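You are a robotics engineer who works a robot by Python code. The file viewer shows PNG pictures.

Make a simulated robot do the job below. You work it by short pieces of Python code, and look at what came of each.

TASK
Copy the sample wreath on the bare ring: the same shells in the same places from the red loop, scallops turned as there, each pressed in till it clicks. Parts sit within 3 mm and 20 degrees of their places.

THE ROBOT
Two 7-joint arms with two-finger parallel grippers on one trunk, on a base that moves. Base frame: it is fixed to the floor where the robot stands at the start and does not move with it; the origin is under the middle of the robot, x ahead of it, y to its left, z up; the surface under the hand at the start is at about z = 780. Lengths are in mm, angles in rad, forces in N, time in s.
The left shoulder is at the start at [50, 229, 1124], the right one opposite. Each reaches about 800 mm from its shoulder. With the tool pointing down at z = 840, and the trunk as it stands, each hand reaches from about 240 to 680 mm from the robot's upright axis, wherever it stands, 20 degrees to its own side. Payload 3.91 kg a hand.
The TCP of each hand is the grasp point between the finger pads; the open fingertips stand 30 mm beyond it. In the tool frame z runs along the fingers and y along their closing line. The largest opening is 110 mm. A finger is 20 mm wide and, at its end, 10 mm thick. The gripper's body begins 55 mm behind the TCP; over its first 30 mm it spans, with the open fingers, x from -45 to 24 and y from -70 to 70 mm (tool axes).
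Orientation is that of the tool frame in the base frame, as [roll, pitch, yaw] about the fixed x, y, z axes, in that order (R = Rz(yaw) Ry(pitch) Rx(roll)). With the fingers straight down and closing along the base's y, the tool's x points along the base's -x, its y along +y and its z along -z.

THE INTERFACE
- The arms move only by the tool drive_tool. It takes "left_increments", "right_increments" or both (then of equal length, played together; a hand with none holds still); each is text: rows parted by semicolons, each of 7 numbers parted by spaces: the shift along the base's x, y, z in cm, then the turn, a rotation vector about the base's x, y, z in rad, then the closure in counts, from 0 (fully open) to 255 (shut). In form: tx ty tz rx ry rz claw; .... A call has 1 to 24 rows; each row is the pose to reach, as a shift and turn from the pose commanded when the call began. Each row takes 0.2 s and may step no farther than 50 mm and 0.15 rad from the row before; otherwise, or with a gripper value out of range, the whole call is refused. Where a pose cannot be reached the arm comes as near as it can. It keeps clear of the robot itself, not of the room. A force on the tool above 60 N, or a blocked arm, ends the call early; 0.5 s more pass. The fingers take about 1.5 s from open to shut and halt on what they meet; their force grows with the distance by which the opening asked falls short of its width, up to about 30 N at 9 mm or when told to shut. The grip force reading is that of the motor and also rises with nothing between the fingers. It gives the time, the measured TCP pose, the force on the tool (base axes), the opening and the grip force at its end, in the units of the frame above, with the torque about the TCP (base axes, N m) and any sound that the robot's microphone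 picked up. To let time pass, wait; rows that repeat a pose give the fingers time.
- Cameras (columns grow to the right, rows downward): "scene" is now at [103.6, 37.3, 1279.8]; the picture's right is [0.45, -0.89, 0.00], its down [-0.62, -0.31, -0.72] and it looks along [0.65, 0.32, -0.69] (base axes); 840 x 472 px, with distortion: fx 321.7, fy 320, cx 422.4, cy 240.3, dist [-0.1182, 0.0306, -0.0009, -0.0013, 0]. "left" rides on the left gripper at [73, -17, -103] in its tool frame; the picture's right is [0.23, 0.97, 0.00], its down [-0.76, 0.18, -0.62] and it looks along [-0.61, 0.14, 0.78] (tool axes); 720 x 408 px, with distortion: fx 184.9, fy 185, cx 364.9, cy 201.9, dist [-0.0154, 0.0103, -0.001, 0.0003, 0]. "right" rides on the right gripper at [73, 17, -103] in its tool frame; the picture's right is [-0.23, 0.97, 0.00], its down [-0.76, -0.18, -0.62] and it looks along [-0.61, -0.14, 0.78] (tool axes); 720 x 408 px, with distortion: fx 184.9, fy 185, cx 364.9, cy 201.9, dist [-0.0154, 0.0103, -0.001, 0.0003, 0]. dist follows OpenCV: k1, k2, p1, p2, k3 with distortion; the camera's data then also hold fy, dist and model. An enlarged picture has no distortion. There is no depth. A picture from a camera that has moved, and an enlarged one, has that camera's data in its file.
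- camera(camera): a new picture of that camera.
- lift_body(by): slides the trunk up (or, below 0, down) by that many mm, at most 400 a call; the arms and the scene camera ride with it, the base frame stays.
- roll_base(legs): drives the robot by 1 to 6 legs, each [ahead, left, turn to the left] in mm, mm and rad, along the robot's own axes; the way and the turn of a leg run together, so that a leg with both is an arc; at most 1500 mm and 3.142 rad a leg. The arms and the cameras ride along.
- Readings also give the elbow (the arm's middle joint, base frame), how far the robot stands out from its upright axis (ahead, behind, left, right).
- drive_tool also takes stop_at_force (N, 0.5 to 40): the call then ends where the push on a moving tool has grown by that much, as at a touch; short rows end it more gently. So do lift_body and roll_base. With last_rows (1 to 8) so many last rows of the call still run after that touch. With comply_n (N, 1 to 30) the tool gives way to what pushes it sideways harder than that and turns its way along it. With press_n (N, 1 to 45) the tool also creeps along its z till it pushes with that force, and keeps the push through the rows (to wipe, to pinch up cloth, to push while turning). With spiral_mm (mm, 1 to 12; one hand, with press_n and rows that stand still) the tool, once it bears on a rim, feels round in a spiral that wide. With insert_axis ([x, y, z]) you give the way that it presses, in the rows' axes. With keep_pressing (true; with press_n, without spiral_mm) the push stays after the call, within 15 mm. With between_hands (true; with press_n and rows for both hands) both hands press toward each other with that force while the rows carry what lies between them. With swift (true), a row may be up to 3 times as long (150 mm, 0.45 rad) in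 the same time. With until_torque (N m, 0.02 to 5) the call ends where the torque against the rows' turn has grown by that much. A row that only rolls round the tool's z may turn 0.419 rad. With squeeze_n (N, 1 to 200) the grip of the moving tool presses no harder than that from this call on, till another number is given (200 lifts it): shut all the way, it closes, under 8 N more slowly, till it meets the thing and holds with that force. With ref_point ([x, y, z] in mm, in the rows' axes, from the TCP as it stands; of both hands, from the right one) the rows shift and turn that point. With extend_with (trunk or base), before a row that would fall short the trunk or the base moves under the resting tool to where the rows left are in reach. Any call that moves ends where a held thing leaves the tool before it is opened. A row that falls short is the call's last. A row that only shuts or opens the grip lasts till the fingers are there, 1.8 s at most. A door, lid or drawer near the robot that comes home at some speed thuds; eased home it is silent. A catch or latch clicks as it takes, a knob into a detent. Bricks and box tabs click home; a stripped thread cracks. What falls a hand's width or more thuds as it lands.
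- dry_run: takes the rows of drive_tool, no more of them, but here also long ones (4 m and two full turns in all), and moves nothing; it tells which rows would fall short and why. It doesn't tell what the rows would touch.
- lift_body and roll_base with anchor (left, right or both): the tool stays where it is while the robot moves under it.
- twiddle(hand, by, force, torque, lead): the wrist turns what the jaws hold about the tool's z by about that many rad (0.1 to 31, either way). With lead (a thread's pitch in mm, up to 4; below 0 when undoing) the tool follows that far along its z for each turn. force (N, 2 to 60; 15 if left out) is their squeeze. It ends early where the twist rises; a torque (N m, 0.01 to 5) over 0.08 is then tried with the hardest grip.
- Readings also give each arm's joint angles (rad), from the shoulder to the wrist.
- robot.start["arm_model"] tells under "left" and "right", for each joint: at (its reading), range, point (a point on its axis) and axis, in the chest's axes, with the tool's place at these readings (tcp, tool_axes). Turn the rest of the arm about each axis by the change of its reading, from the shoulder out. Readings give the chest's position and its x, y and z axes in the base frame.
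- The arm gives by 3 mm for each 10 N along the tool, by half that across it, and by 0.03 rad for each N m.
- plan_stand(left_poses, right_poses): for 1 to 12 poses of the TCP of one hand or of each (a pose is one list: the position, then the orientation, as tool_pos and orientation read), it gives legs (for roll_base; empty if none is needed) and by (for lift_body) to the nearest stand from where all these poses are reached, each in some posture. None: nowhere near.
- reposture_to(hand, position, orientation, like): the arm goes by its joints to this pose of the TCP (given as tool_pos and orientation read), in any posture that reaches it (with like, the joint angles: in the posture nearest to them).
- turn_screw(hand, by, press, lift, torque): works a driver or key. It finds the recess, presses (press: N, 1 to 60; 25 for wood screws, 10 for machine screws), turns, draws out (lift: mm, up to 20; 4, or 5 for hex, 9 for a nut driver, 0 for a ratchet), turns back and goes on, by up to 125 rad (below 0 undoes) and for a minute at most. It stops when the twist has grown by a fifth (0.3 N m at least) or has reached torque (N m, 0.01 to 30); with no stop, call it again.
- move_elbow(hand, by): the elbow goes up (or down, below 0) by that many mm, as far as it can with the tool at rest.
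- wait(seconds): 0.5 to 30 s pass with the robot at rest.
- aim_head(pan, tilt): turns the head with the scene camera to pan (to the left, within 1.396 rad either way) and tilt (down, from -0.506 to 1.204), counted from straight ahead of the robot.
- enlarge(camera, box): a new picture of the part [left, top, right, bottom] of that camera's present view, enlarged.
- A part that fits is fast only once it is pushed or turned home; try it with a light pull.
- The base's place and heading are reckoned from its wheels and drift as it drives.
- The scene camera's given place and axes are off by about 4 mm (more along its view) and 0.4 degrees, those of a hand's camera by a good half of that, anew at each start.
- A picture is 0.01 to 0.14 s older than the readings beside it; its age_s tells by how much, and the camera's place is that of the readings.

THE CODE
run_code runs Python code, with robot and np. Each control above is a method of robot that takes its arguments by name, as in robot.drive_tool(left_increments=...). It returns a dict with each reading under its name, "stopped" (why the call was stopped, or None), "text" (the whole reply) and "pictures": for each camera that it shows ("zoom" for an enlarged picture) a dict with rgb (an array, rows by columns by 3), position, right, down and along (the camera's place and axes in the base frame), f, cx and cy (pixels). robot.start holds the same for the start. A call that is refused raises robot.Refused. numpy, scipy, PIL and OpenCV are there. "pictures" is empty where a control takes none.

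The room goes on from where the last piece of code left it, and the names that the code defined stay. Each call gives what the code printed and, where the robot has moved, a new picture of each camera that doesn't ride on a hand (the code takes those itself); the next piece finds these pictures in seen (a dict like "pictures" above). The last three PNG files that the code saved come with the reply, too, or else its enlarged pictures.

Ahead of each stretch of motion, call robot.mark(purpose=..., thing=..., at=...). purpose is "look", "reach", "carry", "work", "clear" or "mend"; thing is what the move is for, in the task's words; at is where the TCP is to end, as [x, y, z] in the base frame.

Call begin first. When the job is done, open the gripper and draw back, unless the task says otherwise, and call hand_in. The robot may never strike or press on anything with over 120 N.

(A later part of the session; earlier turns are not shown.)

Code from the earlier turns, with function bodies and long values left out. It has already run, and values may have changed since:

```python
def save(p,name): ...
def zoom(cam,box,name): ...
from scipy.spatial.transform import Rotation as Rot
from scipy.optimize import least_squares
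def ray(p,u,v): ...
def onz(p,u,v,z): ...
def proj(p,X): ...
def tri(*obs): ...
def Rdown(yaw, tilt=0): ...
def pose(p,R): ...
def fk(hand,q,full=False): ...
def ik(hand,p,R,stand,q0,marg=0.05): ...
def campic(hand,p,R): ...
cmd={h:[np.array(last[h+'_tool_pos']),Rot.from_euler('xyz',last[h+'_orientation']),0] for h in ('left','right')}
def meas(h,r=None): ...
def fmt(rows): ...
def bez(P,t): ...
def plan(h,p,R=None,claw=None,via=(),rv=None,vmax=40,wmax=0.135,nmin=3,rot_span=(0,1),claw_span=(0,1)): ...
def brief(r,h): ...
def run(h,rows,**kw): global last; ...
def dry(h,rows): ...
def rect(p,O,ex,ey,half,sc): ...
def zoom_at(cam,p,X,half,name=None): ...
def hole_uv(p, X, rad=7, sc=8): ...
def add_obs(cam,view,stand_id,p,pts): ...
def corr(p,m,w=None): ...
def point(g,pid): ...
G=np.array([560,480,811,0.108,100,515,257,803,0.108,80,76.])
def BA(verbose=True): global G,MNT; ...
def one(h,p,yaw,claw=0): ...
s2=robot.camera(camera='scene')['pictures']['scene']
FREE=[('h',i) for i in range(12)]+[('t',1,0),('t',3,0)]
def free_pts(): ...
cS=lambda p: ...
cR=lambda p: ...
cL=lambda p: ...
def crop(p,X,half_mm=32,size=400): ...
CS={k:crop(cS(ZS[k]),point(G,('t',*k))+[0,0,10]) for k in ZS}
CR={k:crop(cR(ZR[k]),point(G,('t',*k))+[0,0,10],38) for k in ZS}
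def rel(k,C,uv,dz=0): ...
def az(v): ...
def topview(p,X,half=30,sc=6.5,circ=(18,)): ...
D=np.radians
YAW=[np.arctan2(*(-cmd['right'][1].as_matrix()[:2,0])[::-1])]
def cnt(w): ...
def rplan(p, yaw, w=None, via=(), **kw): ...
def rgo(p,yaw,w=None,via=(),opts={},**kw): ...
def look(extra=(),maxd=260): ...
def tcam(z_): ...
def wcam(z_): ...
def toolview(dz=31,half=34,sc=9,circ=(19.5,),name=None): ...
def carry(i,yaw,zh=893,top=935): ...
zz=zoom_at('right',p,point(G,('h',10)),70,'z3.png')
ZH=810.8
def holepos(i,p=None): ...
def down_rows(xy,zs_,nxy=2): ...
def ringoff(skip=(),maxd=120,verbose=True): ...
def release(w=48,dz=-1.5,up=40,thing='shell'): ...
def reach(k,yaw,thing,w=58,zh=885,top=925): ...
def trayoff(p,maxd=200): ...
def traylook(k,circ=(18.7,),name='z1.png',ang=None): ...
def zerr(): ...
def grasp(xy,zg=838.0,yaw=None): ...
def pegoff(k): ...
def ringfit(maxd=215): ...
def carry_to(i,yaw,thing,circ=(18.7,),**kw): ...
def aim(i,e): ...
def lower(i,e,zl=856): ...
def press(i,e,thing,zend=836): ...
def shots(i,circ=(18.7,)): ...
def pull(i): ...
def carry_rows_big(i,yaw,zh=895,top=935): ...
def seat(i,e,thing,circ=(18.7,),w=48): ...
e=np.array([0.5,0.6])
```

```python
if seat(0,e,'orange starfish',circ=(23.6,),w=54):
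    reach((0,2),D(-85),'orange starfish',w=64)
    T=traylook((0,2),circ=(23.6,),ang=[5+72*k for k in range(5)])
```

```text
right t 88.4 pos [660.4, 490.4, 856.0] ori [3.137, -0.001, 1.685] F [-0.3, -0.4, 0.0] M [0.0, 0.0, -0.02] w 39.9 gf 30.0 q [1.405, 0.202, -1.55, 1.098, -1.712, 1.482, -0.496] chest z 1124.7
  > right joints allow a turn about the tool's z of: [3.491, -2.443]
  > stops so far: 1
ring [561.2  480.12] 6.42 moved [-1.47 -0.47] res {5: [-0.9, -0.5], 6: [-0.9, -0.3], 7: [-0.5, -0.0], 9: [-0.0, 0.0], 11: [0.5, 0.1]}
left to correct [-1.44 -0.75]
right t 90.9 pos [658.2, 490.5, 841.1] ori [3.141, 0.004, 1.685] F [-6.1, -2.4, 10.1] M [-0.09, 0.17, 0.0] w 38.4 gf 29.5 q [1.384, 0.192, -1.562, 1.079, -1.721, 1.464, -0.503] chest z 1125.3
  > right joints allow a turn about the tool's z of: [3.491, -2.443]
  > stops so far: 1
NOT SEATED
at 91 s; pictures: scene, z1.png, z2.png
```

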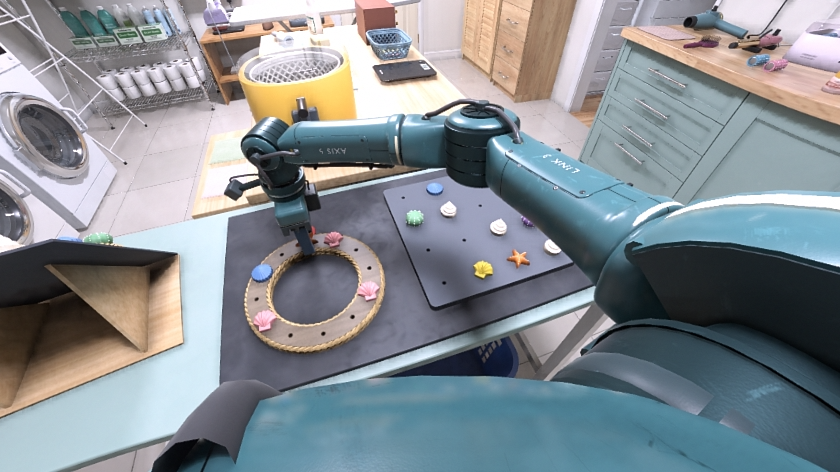

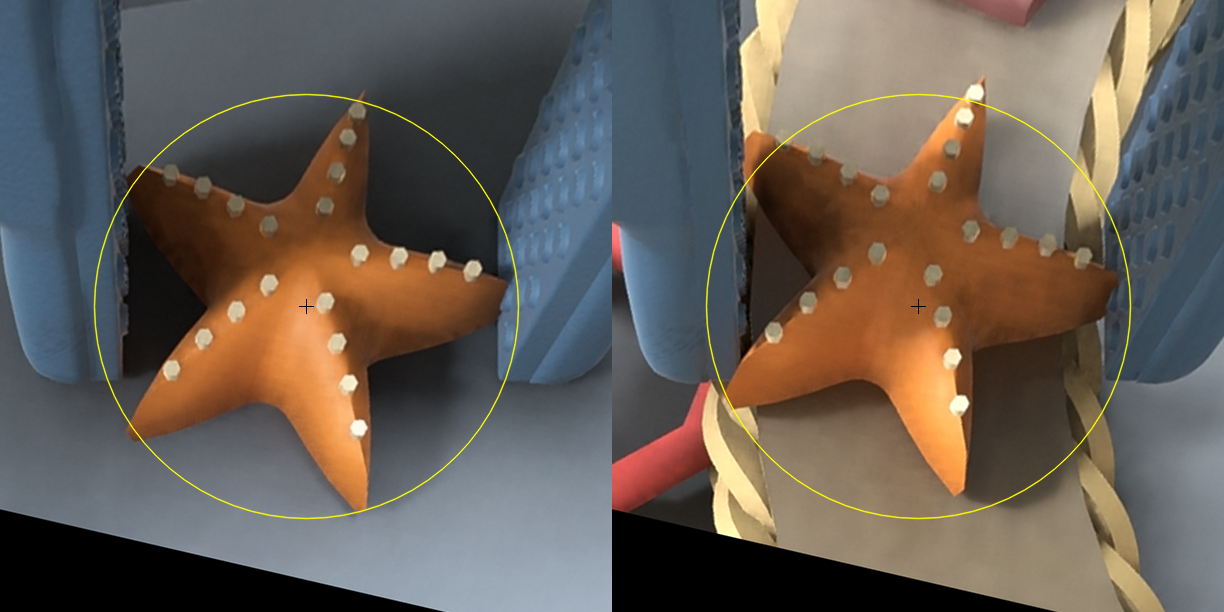

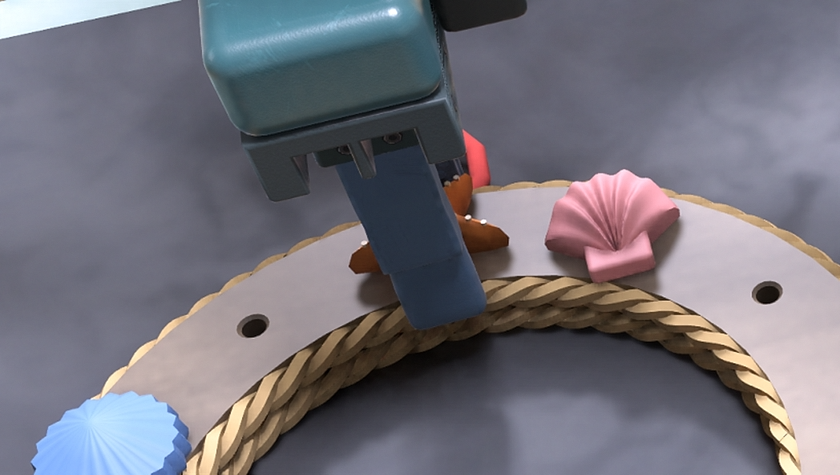

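```python
d0=np.array([[(360,253),(399,257),(437,262),(473,270)],[(325,206),(336,172),(347,138),(357,111)],[(269,225),(236,205),(203,187),(171,174)],[(269,284),(236,311),(204,338),(172,369)],[(325,301),(337,343),(348,384),(359,428)]],float)
d1=np.array([[(359,229),(397,237),(435,245),(471,257)],[(326,181),(340,148),(352,117),(363,92)],[(268,195),(236,173),(205,153),(174,139)],[(265,253),(230,277),(196,302),(161,332)],[(321,274),(330,316),(340,358),(347,405)]],float)
camT=tcam(zz)['position']
def tv(X):
    X=camT+(X-camT)*((31-camT[2])/(X[...,2:]-camT[2])); return np.stack([306-9*X[...,1],306+9*X[...,0]],-1)
def dots(rh,pose_):
    a=np.radians(72*np.arange(5))[:,None]; r_,h_=rh[:4],rh[4:]
    X=np.stack([-np.sin(a)*r_,-np.cos(a)*r_,-h_+0*a],-1); return Rot.from_rotvec(pose_[3:]).apply(X.reshape(-1,3)).reshape(5,4,3)+pose_[:3]
f0=least_squares(lambda x:(tv(dots(x[:8],np.r_[0.6,0.7,31,0,0,x[8]]))-d0).ravel(),np.r_[5,9,13,17,15,14,13,11,0]); RH=f0.x[:8]; print(f0.x,np.abs(f0.fun).max())
for d in (d0,d1):
    f1=least_squares(lambda x:(tv(dots(RH,x))-d).ravel(),np.r_[0,0,31,0,0,0.]); print(f1.x[:3],np.degrees(f1.x[3:]),np.abs(f1.fun).max())
Gk=G.copy(); ringfit(); P,R=meas('right'); Pw=wcam(robot.camera(camera='right')['pictures']['right'])['position']-R.apply(camT)
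print('hole in tool',R.inv().apply(np.r_[point(G,('h',0))[:2],812]-Pw)); G=Gk
```

```text
[ 5.12  9.25 13.33 17.42 10.67 10.02  9.28  7.77 -0.01] 3.179115604813205
[ 0.53  0.94 31.02] [ 0.23  0.01 -0.26] 1.0502844264701139
[-1.02  1.58 29.59] [-1.11  2.25  3.39] 1.0767858210145391
ring [563.8  480.98] 6.55 moved [2.61 0.87] res {6: [1.2, 0.7], 7: [1.2, 0.0], 9: [0.3, -0.8], 11: [-0.7, 0.0]}
hole in tool [ 1.4   3.27 27.4 ]
at 91 s; pictures: 309_zoom.png, 310_zoom.png, 311_zoom.png
```

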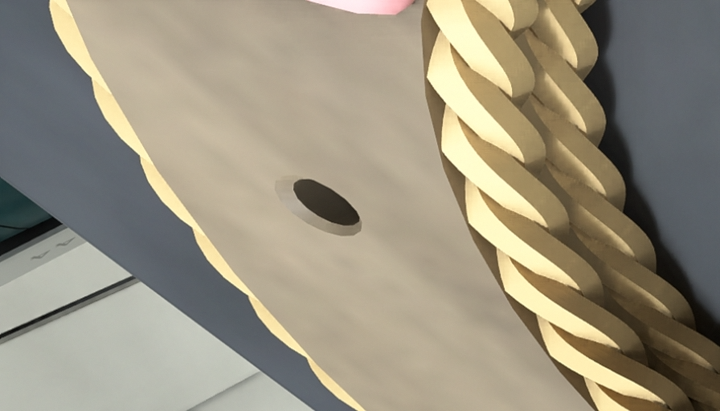

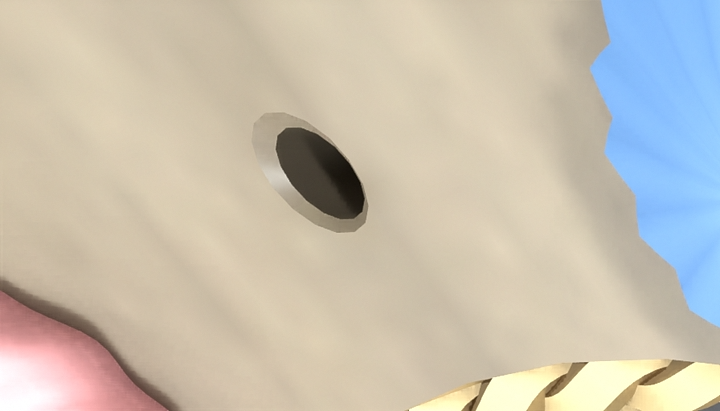

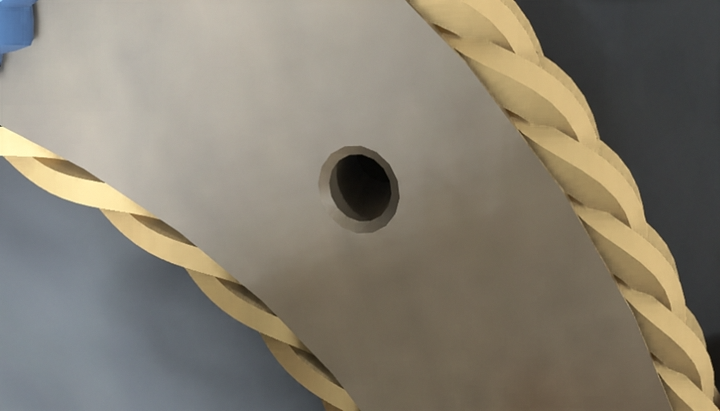

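```python
DZ=[0]
def ringfit(maxd=215,zsd=0.7):
    p=robot.camera(camera='right')['pictures']['right']; out={}
    for k in FREE:
        if k[0]!='h': continue
        X=point(G,k); u,v=proj(p,X)[0]
        if np.linalg.norm((X-cmd['right'][0])[:2])>maxd or (X-p['position'])@p['along']<60 or not(40<u<680 and 15<v<240): continue
        h=holepos(k[1],p)
        if h and 5.9<h[1]<7.4 and np.linalg.norm((h[2]-X)[:2])<7: out[k]=h[2][:2]
    if not out: print('no holes seen'); return out
    g=G.copy(); c=wcam(p)['position']
    def at(v,dz): return c[:2]+(v-c[:2])*(1+dz/(c[2]-ZH))
    def f(x):
        g[[0,1,3]]=x[:3]
        return np.concatenate([(point(g,k)[:2]-at(v,x[3]))/(0.08+np.linalg.norm(v-cmd['right'][0][:2])/700) for k,v in out.items()]+[[(x[2]-G[3])/0.005,x[3]/zsd]])
    r=least_squares(f,np.r_[G[[0,1,3]],0],loss='soft_l1'); old=G[:2].copy(); G[[0,1,3]]=r.x[:3]; DZ[0]=r.x[3]
    print('ring',G[:2],round(np.degrees(G[3]),2),'moved',G[:2]-old,'tcp z',round(c[2]+camT[2]+r.x[3],1),'res',{k[1]:(at(v,r.x[3])-point(G,k)[:2]).round(1).tolist() for k,v in out.items()}); return out
Gk=G.copy(); ringfit(zsd=5); P,R=meas('right'); Pw=wcam(robot.camera(camera='right')['pictures']['right'])['position']-R.apply(camT)+[0,0,DZ[0]]
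print('hole in tool',R.inv().apply(np.r_[point(G,('h',0))[:2],812]-Pw)); G=Gk
zoom('right',[320,140,410,200],'z1.png'); zoom_at('scene',s2,point(G,('h',0)),35,'z2.png'); pl4=robot.camera(camera='left')['pictures']['left']; print(proj(pl4,point(G,('h',0)))); save(pl4,'z3.png')
```

```text
ring [562.87 480.64] 6.59 moved [1.67 0.52] tcp z 840.5 res {6: [-0.1, 0.1], 7: [0.0, -0.0], 9: [0.0, -0.2], 11: [0.0, 0.1]}
hole in tool [ 1.24  2.3  28.83]
[[ 914.93 -807.76]]
at 91 s; pictures: z1.png, z2.png, z3.png
```

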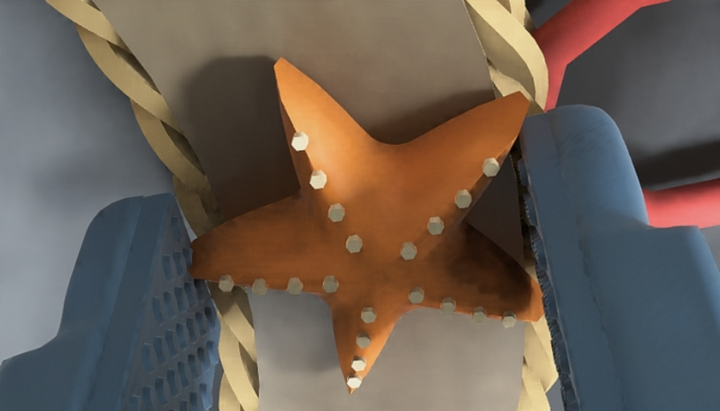

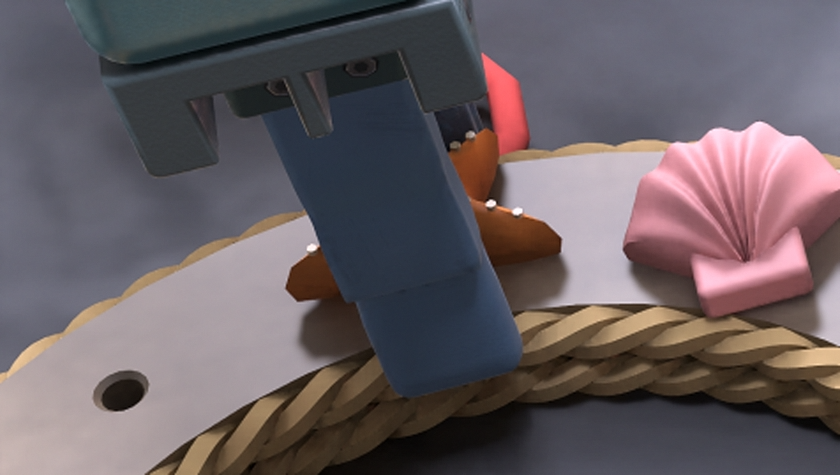

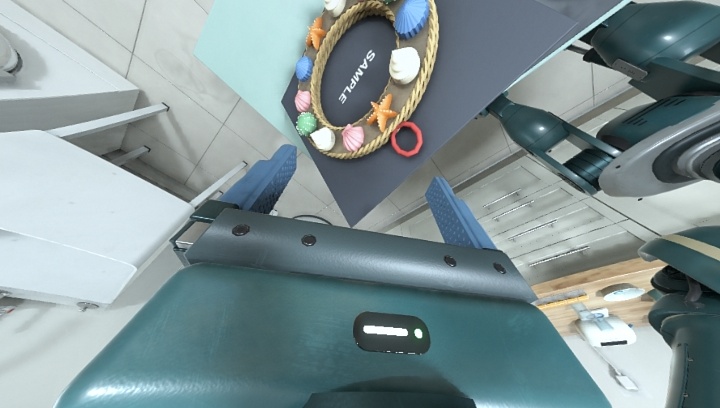

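```python
zh_=zoom('right',[320,140,410,200],'z1.png'); zs_=zoom_at('scene',s2,point(G,('h',0)),35,'z2.png')
ch=wcam(zh_); ch['position']=ch['position']+[0,0,DZ[0]]; cs=cS(zs_)
g=G.copy(); g[[0,1,3]]=[562.87,480.64,D(6.59)]
h11=point(g,('h',11)); h11[2]=ZH; hs=hole_uv(cs,h11)[2]; print('scene offset',hs-h11); cs['position']=cs['position']-(hs-h11)
print('chamfer top',onz(cs,121,392,812),h11,'hole0',point(g,('h',0)))
for nm,a_,b_ in [('up4',(355,383),(517,212)),('up3',(358,364),(491,205)),('down4',(299.5,141),(312,247)),('downtip',(279,57),(297,301))]:
    print(nm,tri((ch,*a_),(cs,*b_)))
print('scallop corner',onz(cs,628,261,812),point(g,('h',1)))
for nm,a_,b_ in [('d4',(184,286),(315,230)),('d4',(295,252),(191,123)),('d1',(194,217),(223,216)),('tip',(167,348),(398,226))]:
    X=tri((CS[0,2],*a_),(CR[0,2],*b_)); print('tray star',nm,X[0]-[0,0,805.6],X[1])
for nm,a_,b_ in [('d4',(87,206),(315,230)),('d4',(184,286),(191,123)),('d1',(166,194),(223,216)),('tip',(43,246),(398,226))]:
    X=tri((CS[0,2],*a_),(CR[0,2],*b_)); print('tray star b',nm,X[0]-[0,0,805.6],X[1])
```

```text
scene offset [-0.53 -0.3   0.  ]
chamfer top [641.79 540.02 812.  ] [643.1 540.2 810.8] hole0 [662.13 492.11 810.5 ]
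up4 (array([657.5, 475.2, 821.8]), [0.2, 0.2])
up3 (array([658.4, 479. , 823.5]), [0.1, 0.1])
down4 (array([655.7, 507.5, 823.3]), [0.1, 0.1])
downtip (array([653.8, 512.5, 813.4]), [0.0, 0.0])
scallop corner [651.48 459.81 812.  ] [654.57 440.94 810.5 ]
tray star d4 [538.7  98.2 -15.4] [5.9, 5.9]
tray star d4 [525.6  88.   -8.1] [3.7, 3.7]
tray star d1 [533.5 104.5   5.4] [2.1, 2.1]
tray star tip [541.2  95.2 -33.9] [7.8, 7.8]
tray star b d4 [535.1 123.5   9.3] [0.5, 0.5]
tray star b d4 [516.9 115.1   9.1] [0.6, 0.6]
tray star b d1 [532.6 111.8  12.2] [0.6, 0.6]
tray star b tip [536.5 128.2  -0.8] [0.9, 0.9]
at 91 s; pictures: z1.png, z2.png
```

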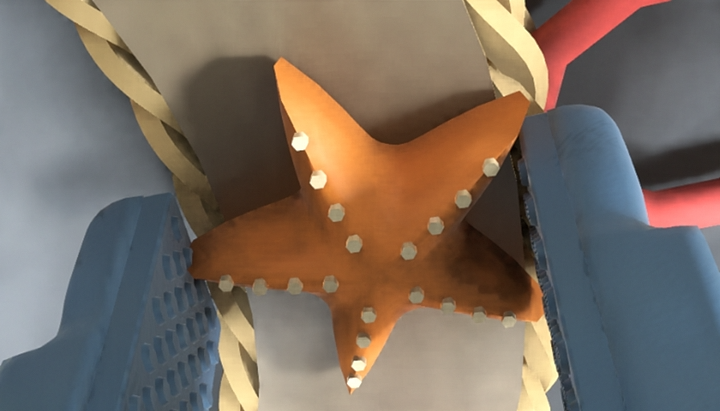

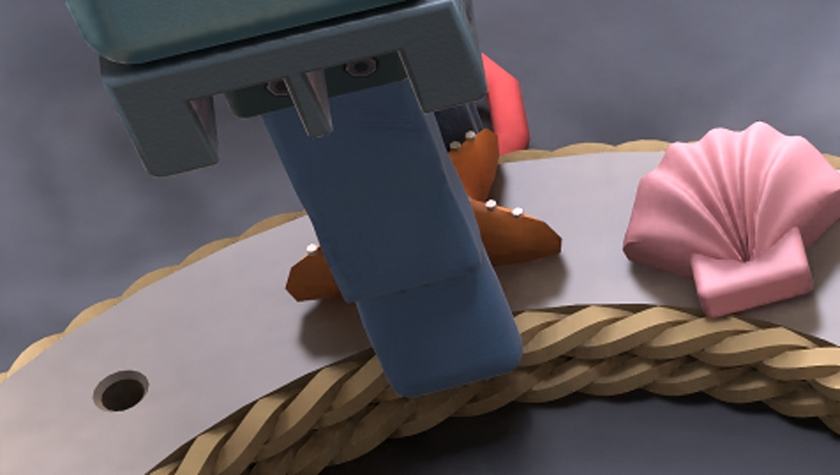

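```python
G[[0,1,3]]=[562.2,480.4,D(6.58)]
def thumb(i,thing,purpose,top=12,w=50):
    xy=aim(i,(0.5,-0.7)); p0=cmd['right'][0]; zt=842+top
    robot.mark(purpose=purpose,thing=thing,at=[float(xy[0]),float(xy[1]),float(zt)])
    d=(xy-p0[:2])/10; zr_=max(p0[2],842.5)
    row=lambda a,zq,c:[*(d*a),(zq-p0[2])/10,0,0,0,c]
    run('right',[row(0,zr_,255),row(0,zr_,cnt(w)),row(0.3,zt-3,cnt(w)),row(0.8,zt+7,cnt(w)),row(1,zt+11,cnt(w-4)),row(1,zt+11,255)])
    r=run('right',down_rows(xy,np.r_[zt+7,np.arange(zt+4,zt-10.1,-2)]),stop_at_force=14)
    return r
r=thumb(0,'orange starfish','mend')
zoom('right',[320,140,410,200],'z1.png'); zoom_at('scene',s2,point(G,('h',0)),45,'z2.png')
```

```text
right t 93.4 pos [661.7, 491.2, 866.1] ori [3.139, 0.003, 1.687] F [0.7, 0.3, 0.3] M [0.02, 0.03, 0.02] w 0.1 gf 23.2 q [1.421, 0.201, -1.545, 1.096, -1.702, 1.501, -0.497] chest z 1124.3
  > right joints allow a turn about the tool's z of: [3.491, -2.443]
  > heard: snap
  > stops so far: 1
right t 95.8 pos [662.1, 491.1, 853.9] ori [3.141, 0.003, 1.687] F [-0.5, -1.2, 3.2] M [-0.02, 0.05, 0.02] w 0.1 gf 23.5 q [1.403, 0.195, -1.553, 1.082, -1.71, 1.484, -0.506] chest z 1124.2
  > right joints allow a turn about the tool's z of: [3.491, -2.443]
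  > stops so far: 1
  > stopped in row 9 (right hand): the force on the tool changed by as much as was asked; the commanded pose now lies on the row's line, as far along as the tool got
at 96 s; pictures: scene, z1.png, z2.png
```

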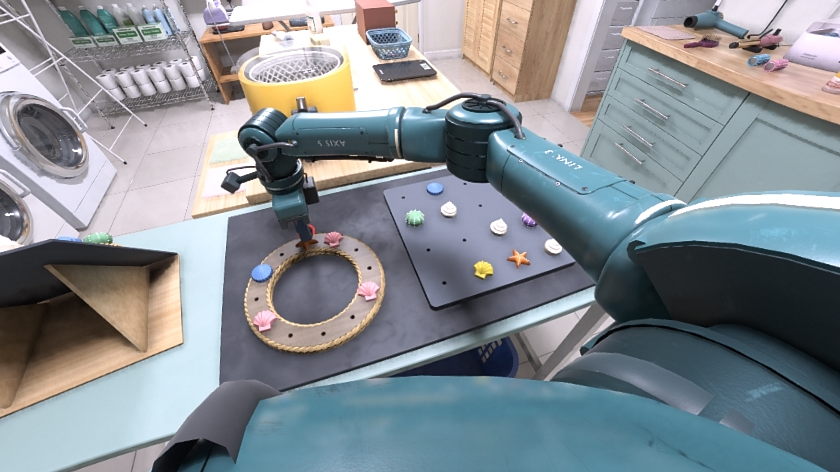

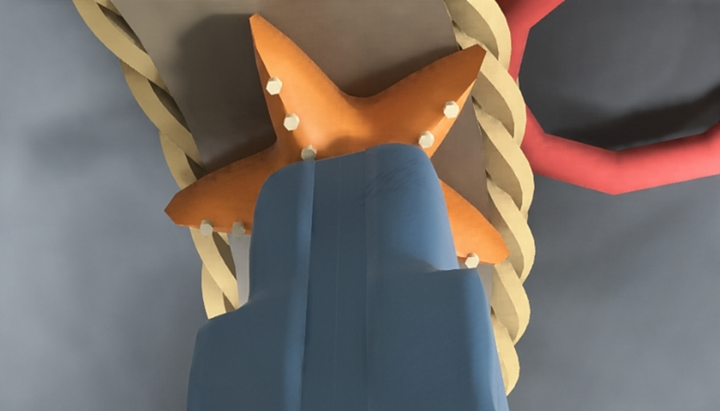

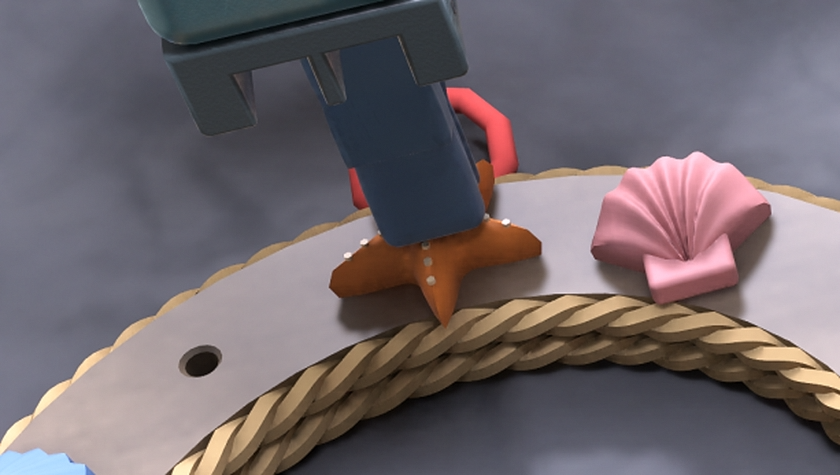

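```python
FREE.remove(('h',0)); ringfit(zsd=3)
zh_=zoom('right',[320,140,410,200],'z1.png'); zs_=zoom_at('scene',s2,np.array([561.9+99.6,491.85,810.5]),45,'z2.png')
ch=wcam(zh_); ch['position']=ch['position']+[0,0,DZ[0]]; cs=cS(zs_)
h11=point(G,('h',11)); h11[2]=ZH; hs=hole_uv(cs,h11); print(hs[0]); cs['position']=cs['position']-(hs[2]-h11)
for nm,a_,b_ in [('down4',(274,86),(347,256)),('in4',(206,228),(430,280)),('downtip',(252,13),(339,298))]: print(nm,tri((ch,*a_),(cs,*b_)))
robot.mark(purpose='clear',thing='orange starfish',at=[662,491,885])
rgo(cmd['right'][0]+[0,0,31],YAW[0],25,claw_span=(0.3,1))
reach((0,2),D(-85),'orange starfish',w=64)
T=traylook((0,2),circ=(23.6,),ang=[5+72*k for k in range(5)])
```

```text
ring [561.88 480.81] 6.63 moved [-0.32  0.41] tcp z 852.7 res {5: [-0.2, 0.1], 6: [-0.1, 0.0], 7: [0.1, -0.1], 9: [0.1, -0.3], 11: [0.0, 0.1]}
[201.67 361.01]
down4 (array([654.4, 508.3, 821.9]), [0.1, 0.1])
in4 (array([643.6, 491.5, 821.9]), [0.1, 0.1])
downtip (array([652.1, 512.8, 811.9]), [0.0, 0.0])
right t 96.8 pos [662.3, 492.1, 885.1] ori [3.139, 0.003, 1.687] F [0.4, 0.2, 0.4] M [0.03, 0.01, -0.02] w 24.9 gf 0.1 q [1.452, 0.202, -1.532, 1.107, -1.684, 1.532, -0.494] chest z 1124.3
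  > right joints allow a turn about the tool's z of: [3.491, -2.443]
  > stops so far: 1
right t 99.8 pos [530.2, 108.9, 883.5] ori [-3.138, -0.005, 1.662] F [-0.3, -0.5, -0.6] M [-0.01, 0.02, 0.02] w 63.1 gf 0.1 q [1.311, 1.569, -1.496, 2.19, -1.676, 1.417, -0.742] chest z 1124.4
  > right joints allow a turn about the tool's z of: [3.665, -2.269]
  > stops so far: 1
tray offsets [((1, 1), array([ 0.83, -0.59])), ((2, 2), array([0.4 , 0.32])), ((2, 3), array([0.38, 1.15]))]
T [532.47 108.26 806.7 ] cmd [532.07 107.94 885.  ] meas [530.2 108.9 883.5] camz 883.2
at 100 s; pictures: scene, z2.png, z1.png
```

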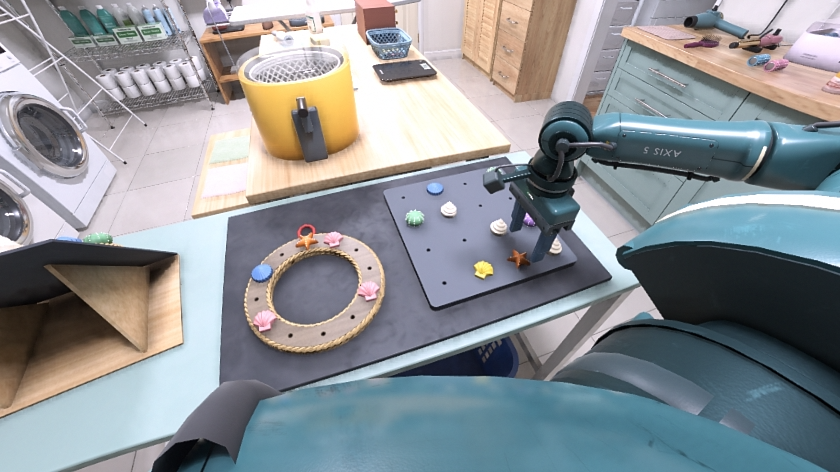

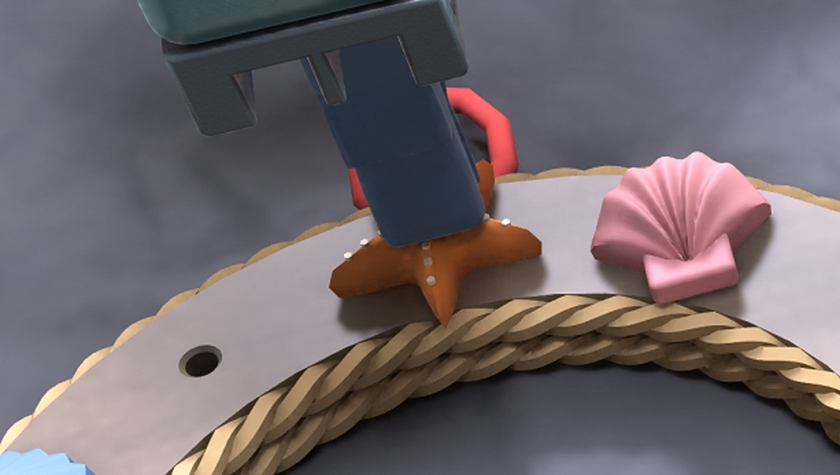

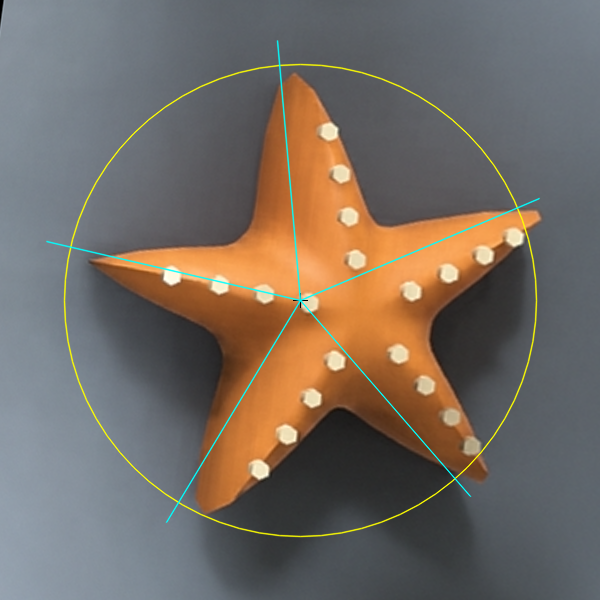

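```python
r=grasp([534.1,106.7],zg=839.6,yaw=D(-83.4))
im0=toolview(circ=(23.6,),name='z1.png')
if 38.5<r['right_grip_width']<41.5 and np.linalg.norm(r['right_wrist_force'])<5:
    e=pegoff((0,2)); FREE.append(('t',0,2))
    r=carry_to(6,D(-47.4),'orange starfish',circ=(23.6,))
```

```text
right t 102.1 pos [535.4, 106.1, 839.4] ori [-3.14, -0.004, 1.687] F [-0.5, 0.4, -1.0] M [0.02, 0.02, 0.0] w 39.4 gf 30.1 q [1.222, 1.529, -1.555, 2.138, -1.761, 1.299, -0.761] chest z 1124.3
  > left_mean force: [-0.12, 0.06, -0.05]
  > right_mean force: [0.07, 0.0, 0.2]
  > right joints allow a turn about the tool's z of: [3.665, -2.094]
  > stops so far: 1
tray offsets [((2, 2), array([-0.17,  1.22])), ((2, 3), array([0.02, 1.83]))]
peg in tool [ 3.   -1.77]
right t 105.1 pos [461.4, 469.5, 894.1] ori [3.141, -0.004, 2.314] F [0.2, 0.3, 0.0] M [0.01, 0.02, 0.01] w 39.4 gf 30.1 q [1.428, 0.346, -1.557, 1.937, -1.709, 1.583, -0.435] chest z 1124.8
  > right joints allow a turn about the tool's z of: [3.491, -2.443]
  > stops so far: 1
ring [561.4  480.64] 6.62 moved [-0.48 -0.17] tcp z 894.1 res {5: [-0.0, -0.0], 7: [-0.0, -0.0], 9: [-0.0, 0.0], 11: [0.1, -0.0]}
at 105 s; pictures: scene, z1.png
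```

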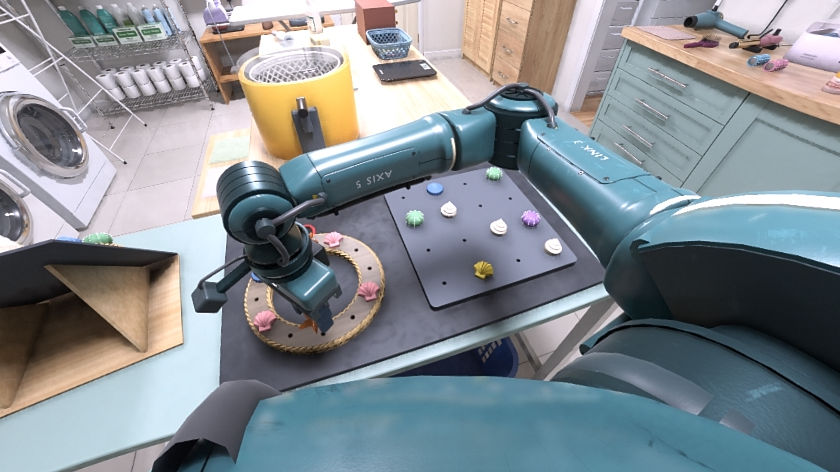

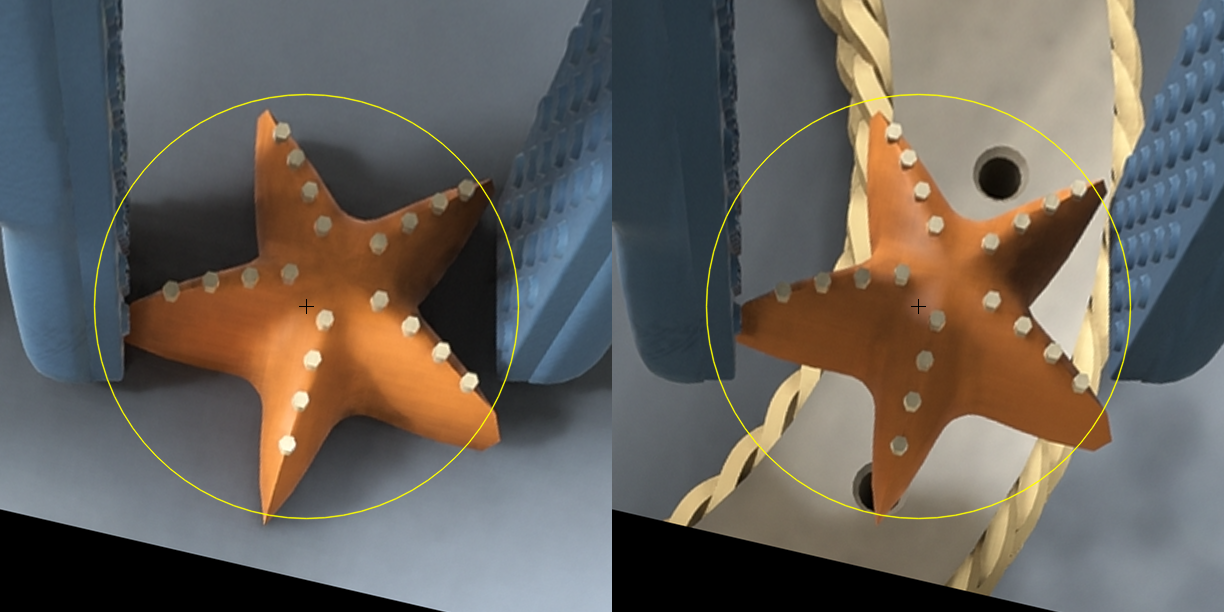

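```python
def seat(i,e,thing,circ=(18.7,),w=48,dz=0):
    lower(i,e,856.5+dz); xy=aim(i,e); d=xy-cmd['right'][0][:2]; assert np.linalg.norm(d)<2.5,d
    robot.mark(purpose='work',thing=thing,at=[float(xy[0]),float(xy[1]),843.0+dz])
    r=run('right',down_rows(xy,np.linspace(855,836,10)+dz,nxy=1),stop_at_force=19)
    if 'snap' not in r['text'] or r['right_tool_pos'][2]>845.5+dz: shots(i,circ); print('NOT SEATED'); return False
    if not pull(i,dz): shots(i,circ); print('PULL UNCLEAR'); return False
    release(w=w,thing=thing); return True
def pull(i,dz=0):
    r=run('right',down_rows(cmd['right'][0][:2],np.array([841,843.8,845.2,845.2])+dz)); fz=r['right_wrist_force'][2]
    ok=fz<-1.0
    if ok and ('h',i) in FREE: FREE.remove(('h',i))
    print('pull',fz,ok); return ok
if seat(6,np.array([2.2,-2.6]),'orange starfish',circ=(23.6,),w=54,dz=1.2):
    reach((3,1),D(-54),'blue limpet shell')
    T=traylook((3,1),circ=(19.5,))
```

```text
right t 106.3 pos [464.5, 469.5, 858.4] ori [3.139, -0.004, 2.314] F [-0.3, 0.9, -1.0] M [-0.01, 0.03, 0.0] w 39.4 gf 29.9 q [1.367, 0.346, -1.613, 1.908, -1.789, 1.527, -0.454] chest z 1124.8
  > right joints allow a turn about the tool's z of: [3.665, -2.443]
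  > stops so far: 1
ring [561.81 480.41] 6.58 moved [ 0.41 -0.23] tcp z 857.0 res {5: [0.0, 0.0], 7: [-0.0, 0.0], 9: [-0.2, 0.0], 11: [0.7, -0.2]}
left to correct [ 0.41 -0.16]
right t 109.0 pos [465.6, 469.8, 846.0] ori [3.139, -0.004, 2.314] F [0.4, -0.4, 0.4] M [-0.01, 0.01, -0.01] w 39.2 gf 29.6 q [1.347, 0.344, -1.63, 1.894, -1.813, 1.508, -0.459] chest z 1124.5
  > right joints allow a turn about the tool's z of: [3.665, -2.443]
  > stops so far: 1
  > stopped in row 10 (right hand): the force on the tool changed by as much as was asked; the commanded pose now lies on the row's line, as far along as the tool got
NOT SEATED
at 109 s; pictures: scene, z1.png, z2.png
```

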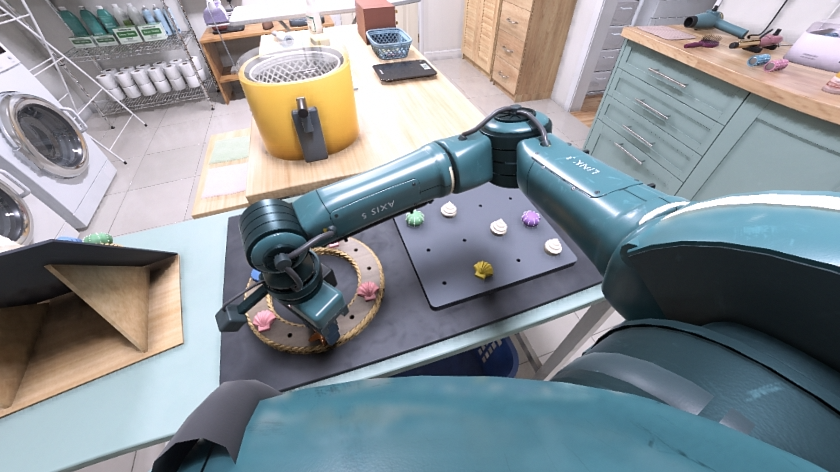

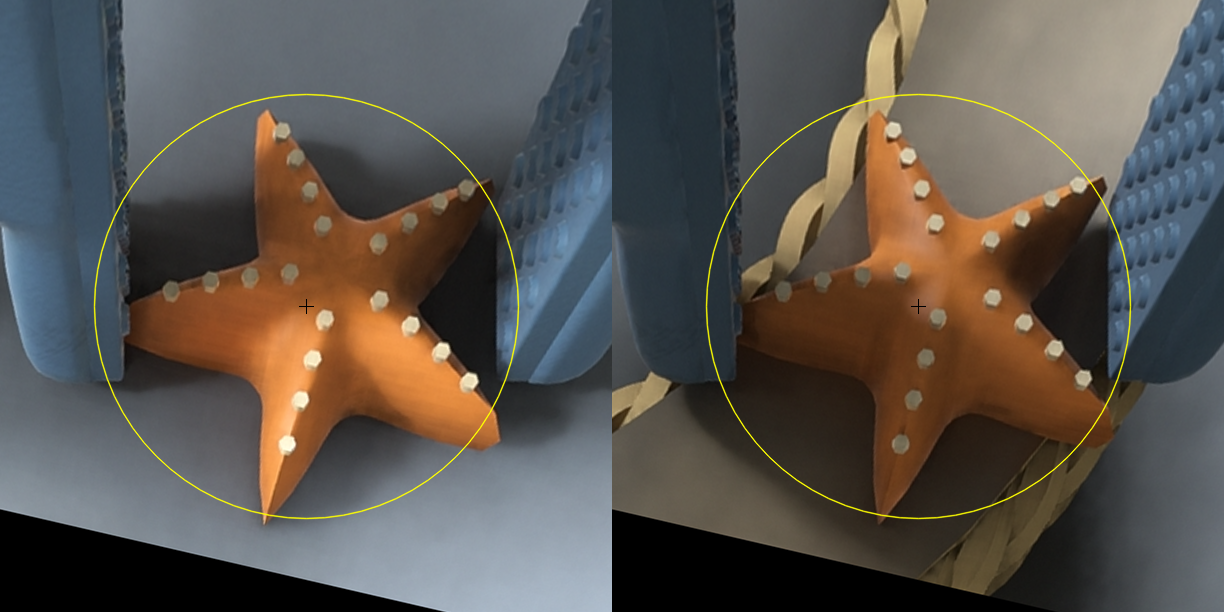

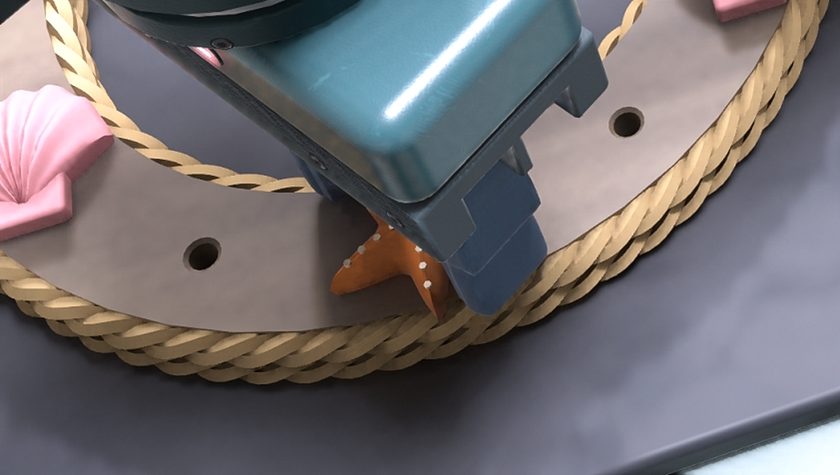

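```python
ringfit(zsd=2); print(aim(6,(2.1,-2.6))-cmd['right'][0][:2])
r=run('right',down_rows(cmd['right'][0][:2],[843.5,841,839,837.5,836.5,835.5,834.5,834.5]),stop_at_force=28); shots(6,(23.6,))
```

```text
ring [561.83 481.65] 6.45 moved [0.01 1.24] tcp z 844.3 res {5: [0.0, 0.0], 7: [0.0, 0.0], 9: [-0.4, -0.0], 11: [0.4, -0.2]}
[0.27 0.83]
right t 111.0 pos [465.7, 469.8, 841.9] ori [3.138, -0.003, 2.304] F [-1.2, -4.9, 22.5] M [-0.19, 0.02, -0.33] w 39.3 gf 29.4 q [1.342, 0.34, -1.632, 1.887, -1.82, 1.506, -0.452] chest z 1125.8
  > right joints allow a turn about the tool's z of: [3.665, -2.443]
  > heard: snap
  > stops so far: 1
at 111 s; pictures: scene, z1.png, z2.png
```

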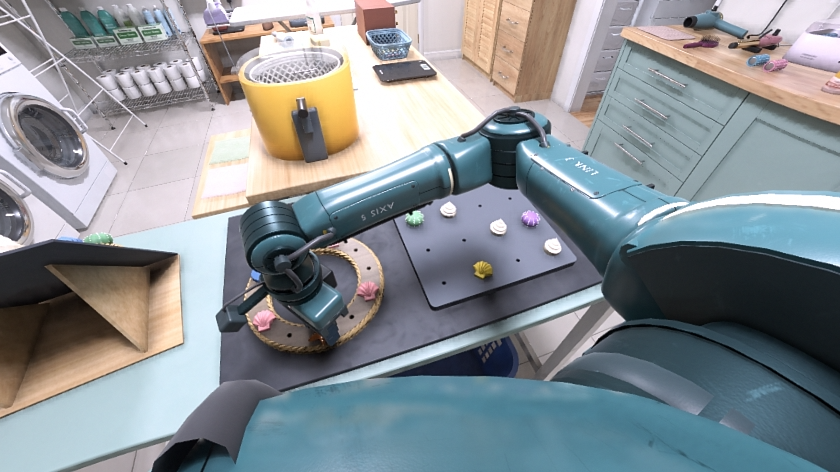

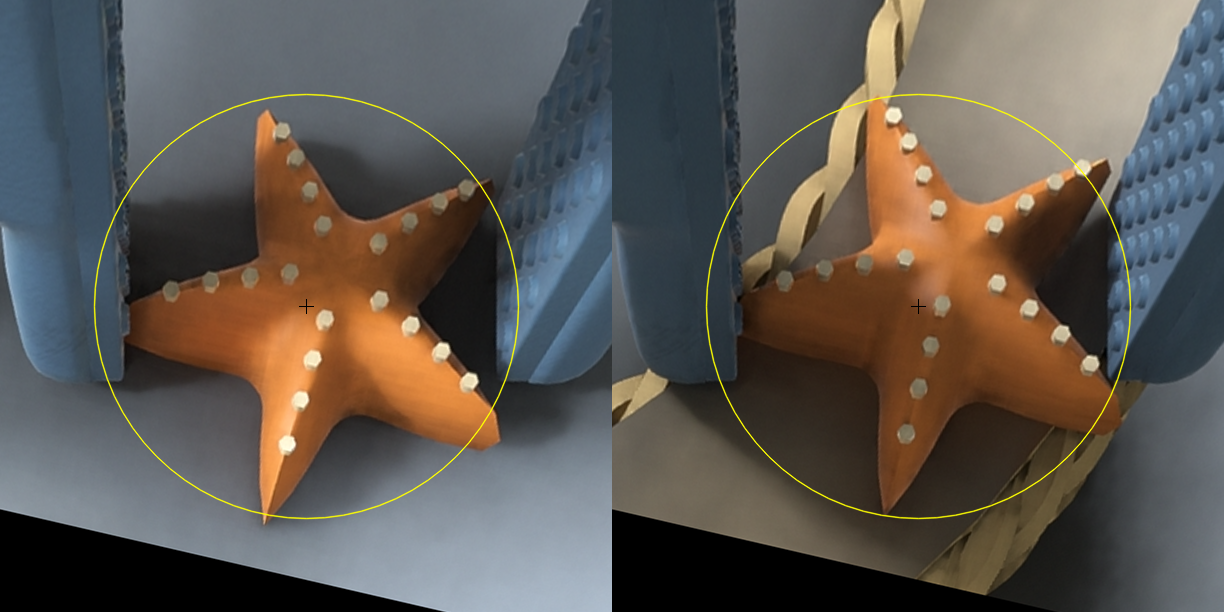

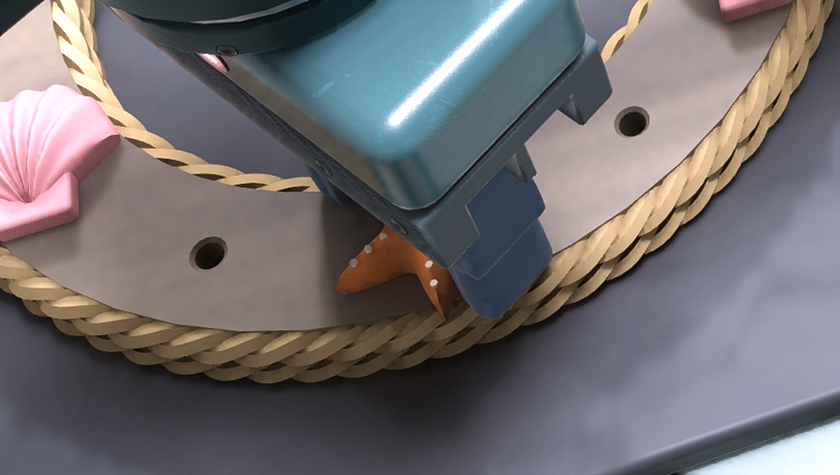

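```python
if pull(6,-0.5):
    release(w=54,dz=-1.0,thing='orange starfish')
    reach((3,1),D(-54),'blue limpet shell')
    T=traylook((3,1),circ=(19.5,)); zoom_at('scene',s2,[550,480,811],130,'z2.png')
```

```text
right t 112.1 pos [466.3, 470.1, 843.8] ori [3.14, -0.003, 2.316] F [0.0, -1.1, 0.3] M [-0.03, 0.01, 0.02] w 39.2 gf 28.9 q [1.346, 0.344, -1.632, 1.892, -1.815, 1.506, -0.461] chest z 1124.4
  > right joints allow a turn about the tool's z of: [3.665, -2.443]
  > heard: pop
  > stops so far: 1
pull 0.3 False
at 112 s; pictures: scene
```

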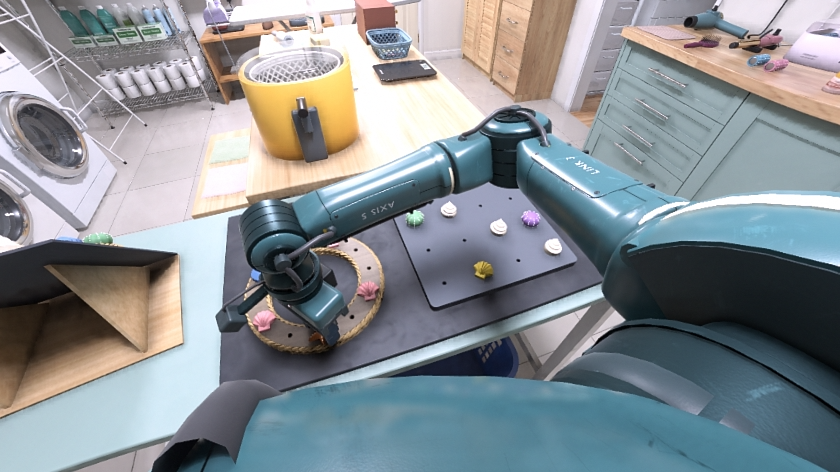

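```python
shots(6,(23.6,)); ringfit(zsd=2); P,R=meas('right'); Pw=wcam(robot.camera(camera='right')['pictures']['right'])['position']-R.apply(camT)+[0,0,DZ[0]]
print('hole in tool',R.inv().apply(np.r_[point(G,('h',6))[:2],812]-Pw), cmd['right'][0])
```

```text
ring [561.95 481.69] 6.7 moved [0.12 0.04] tcp z 843.6 res {5: [0.0, 0.0], 7: [-0.0, 0.0], 9: [-0.4, -0.0], 11: [0.4, -0.1]}
hole in tool [ 2.04 -2.02 31.36] [465.6 469.8 844.7]
at 112 s; pictures: z1.png, z2.png
```

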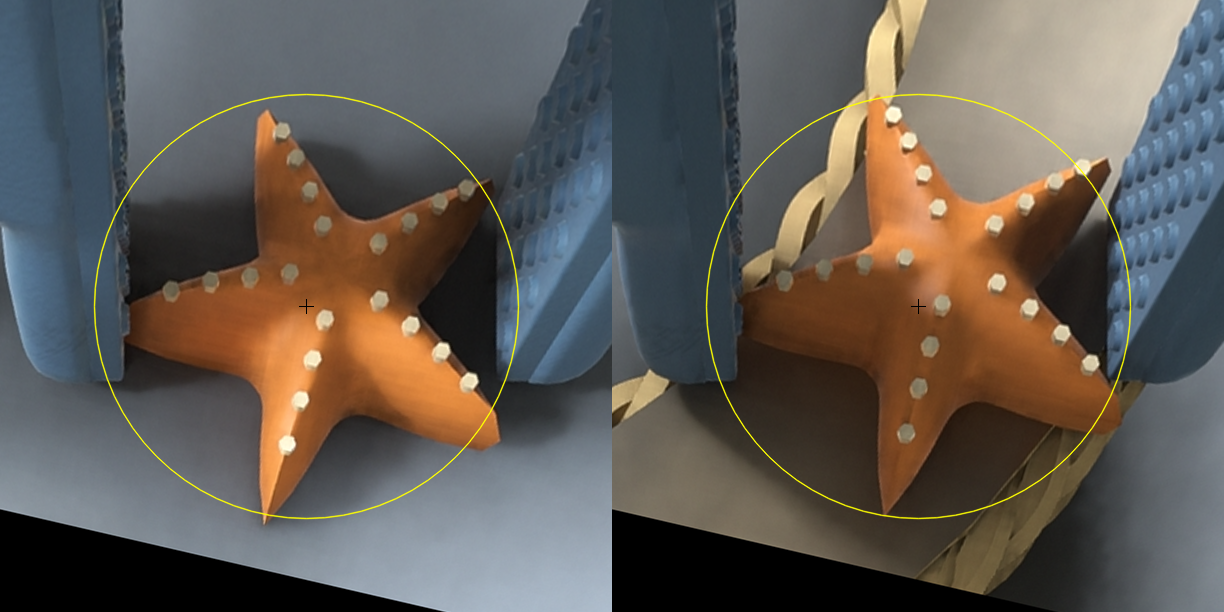

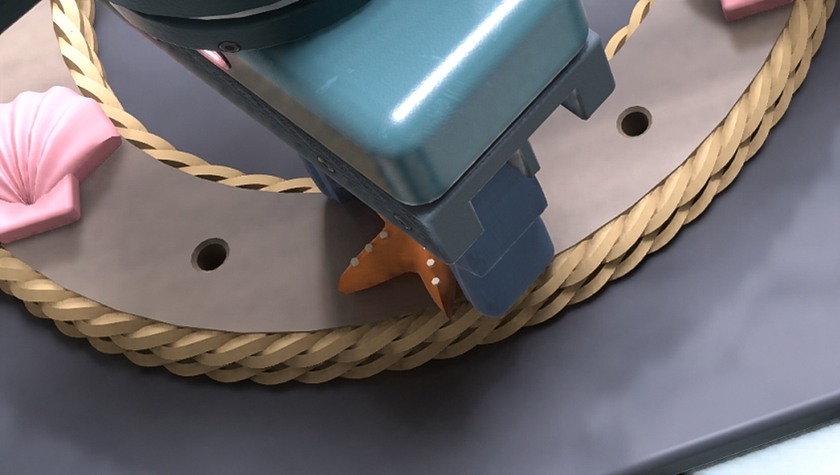

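```python
robot.mark(purpose='mend',thing='orange starfish',at=[463,470,854])
r=run('right',down_rows(cmd['right'][0][:2],[848,854,859,860,858,855,852,849,846.5,844.8,843.6]),stop_at_force=8)
shots(6,(23.6,))
```

```text
right t 114.5 pos [466.1, 470.0, 843.3] ori [3.14, -0.003, 2.316] F [0.1, 0.0, 1.9] M [0.01, -0.02, 0.01] w 39.2 gf 29.2 q [1.344, 0.344, -1.632, 1.894, -1.817, 1.506, -0.459] chest z 1124.5
  > right joints allow a turn about the tool's z of: [3.665, -2.443]
  > heard: snap
  > stops so far: 1
at 115 s; pictures: scene, z1.png, z2.png
```

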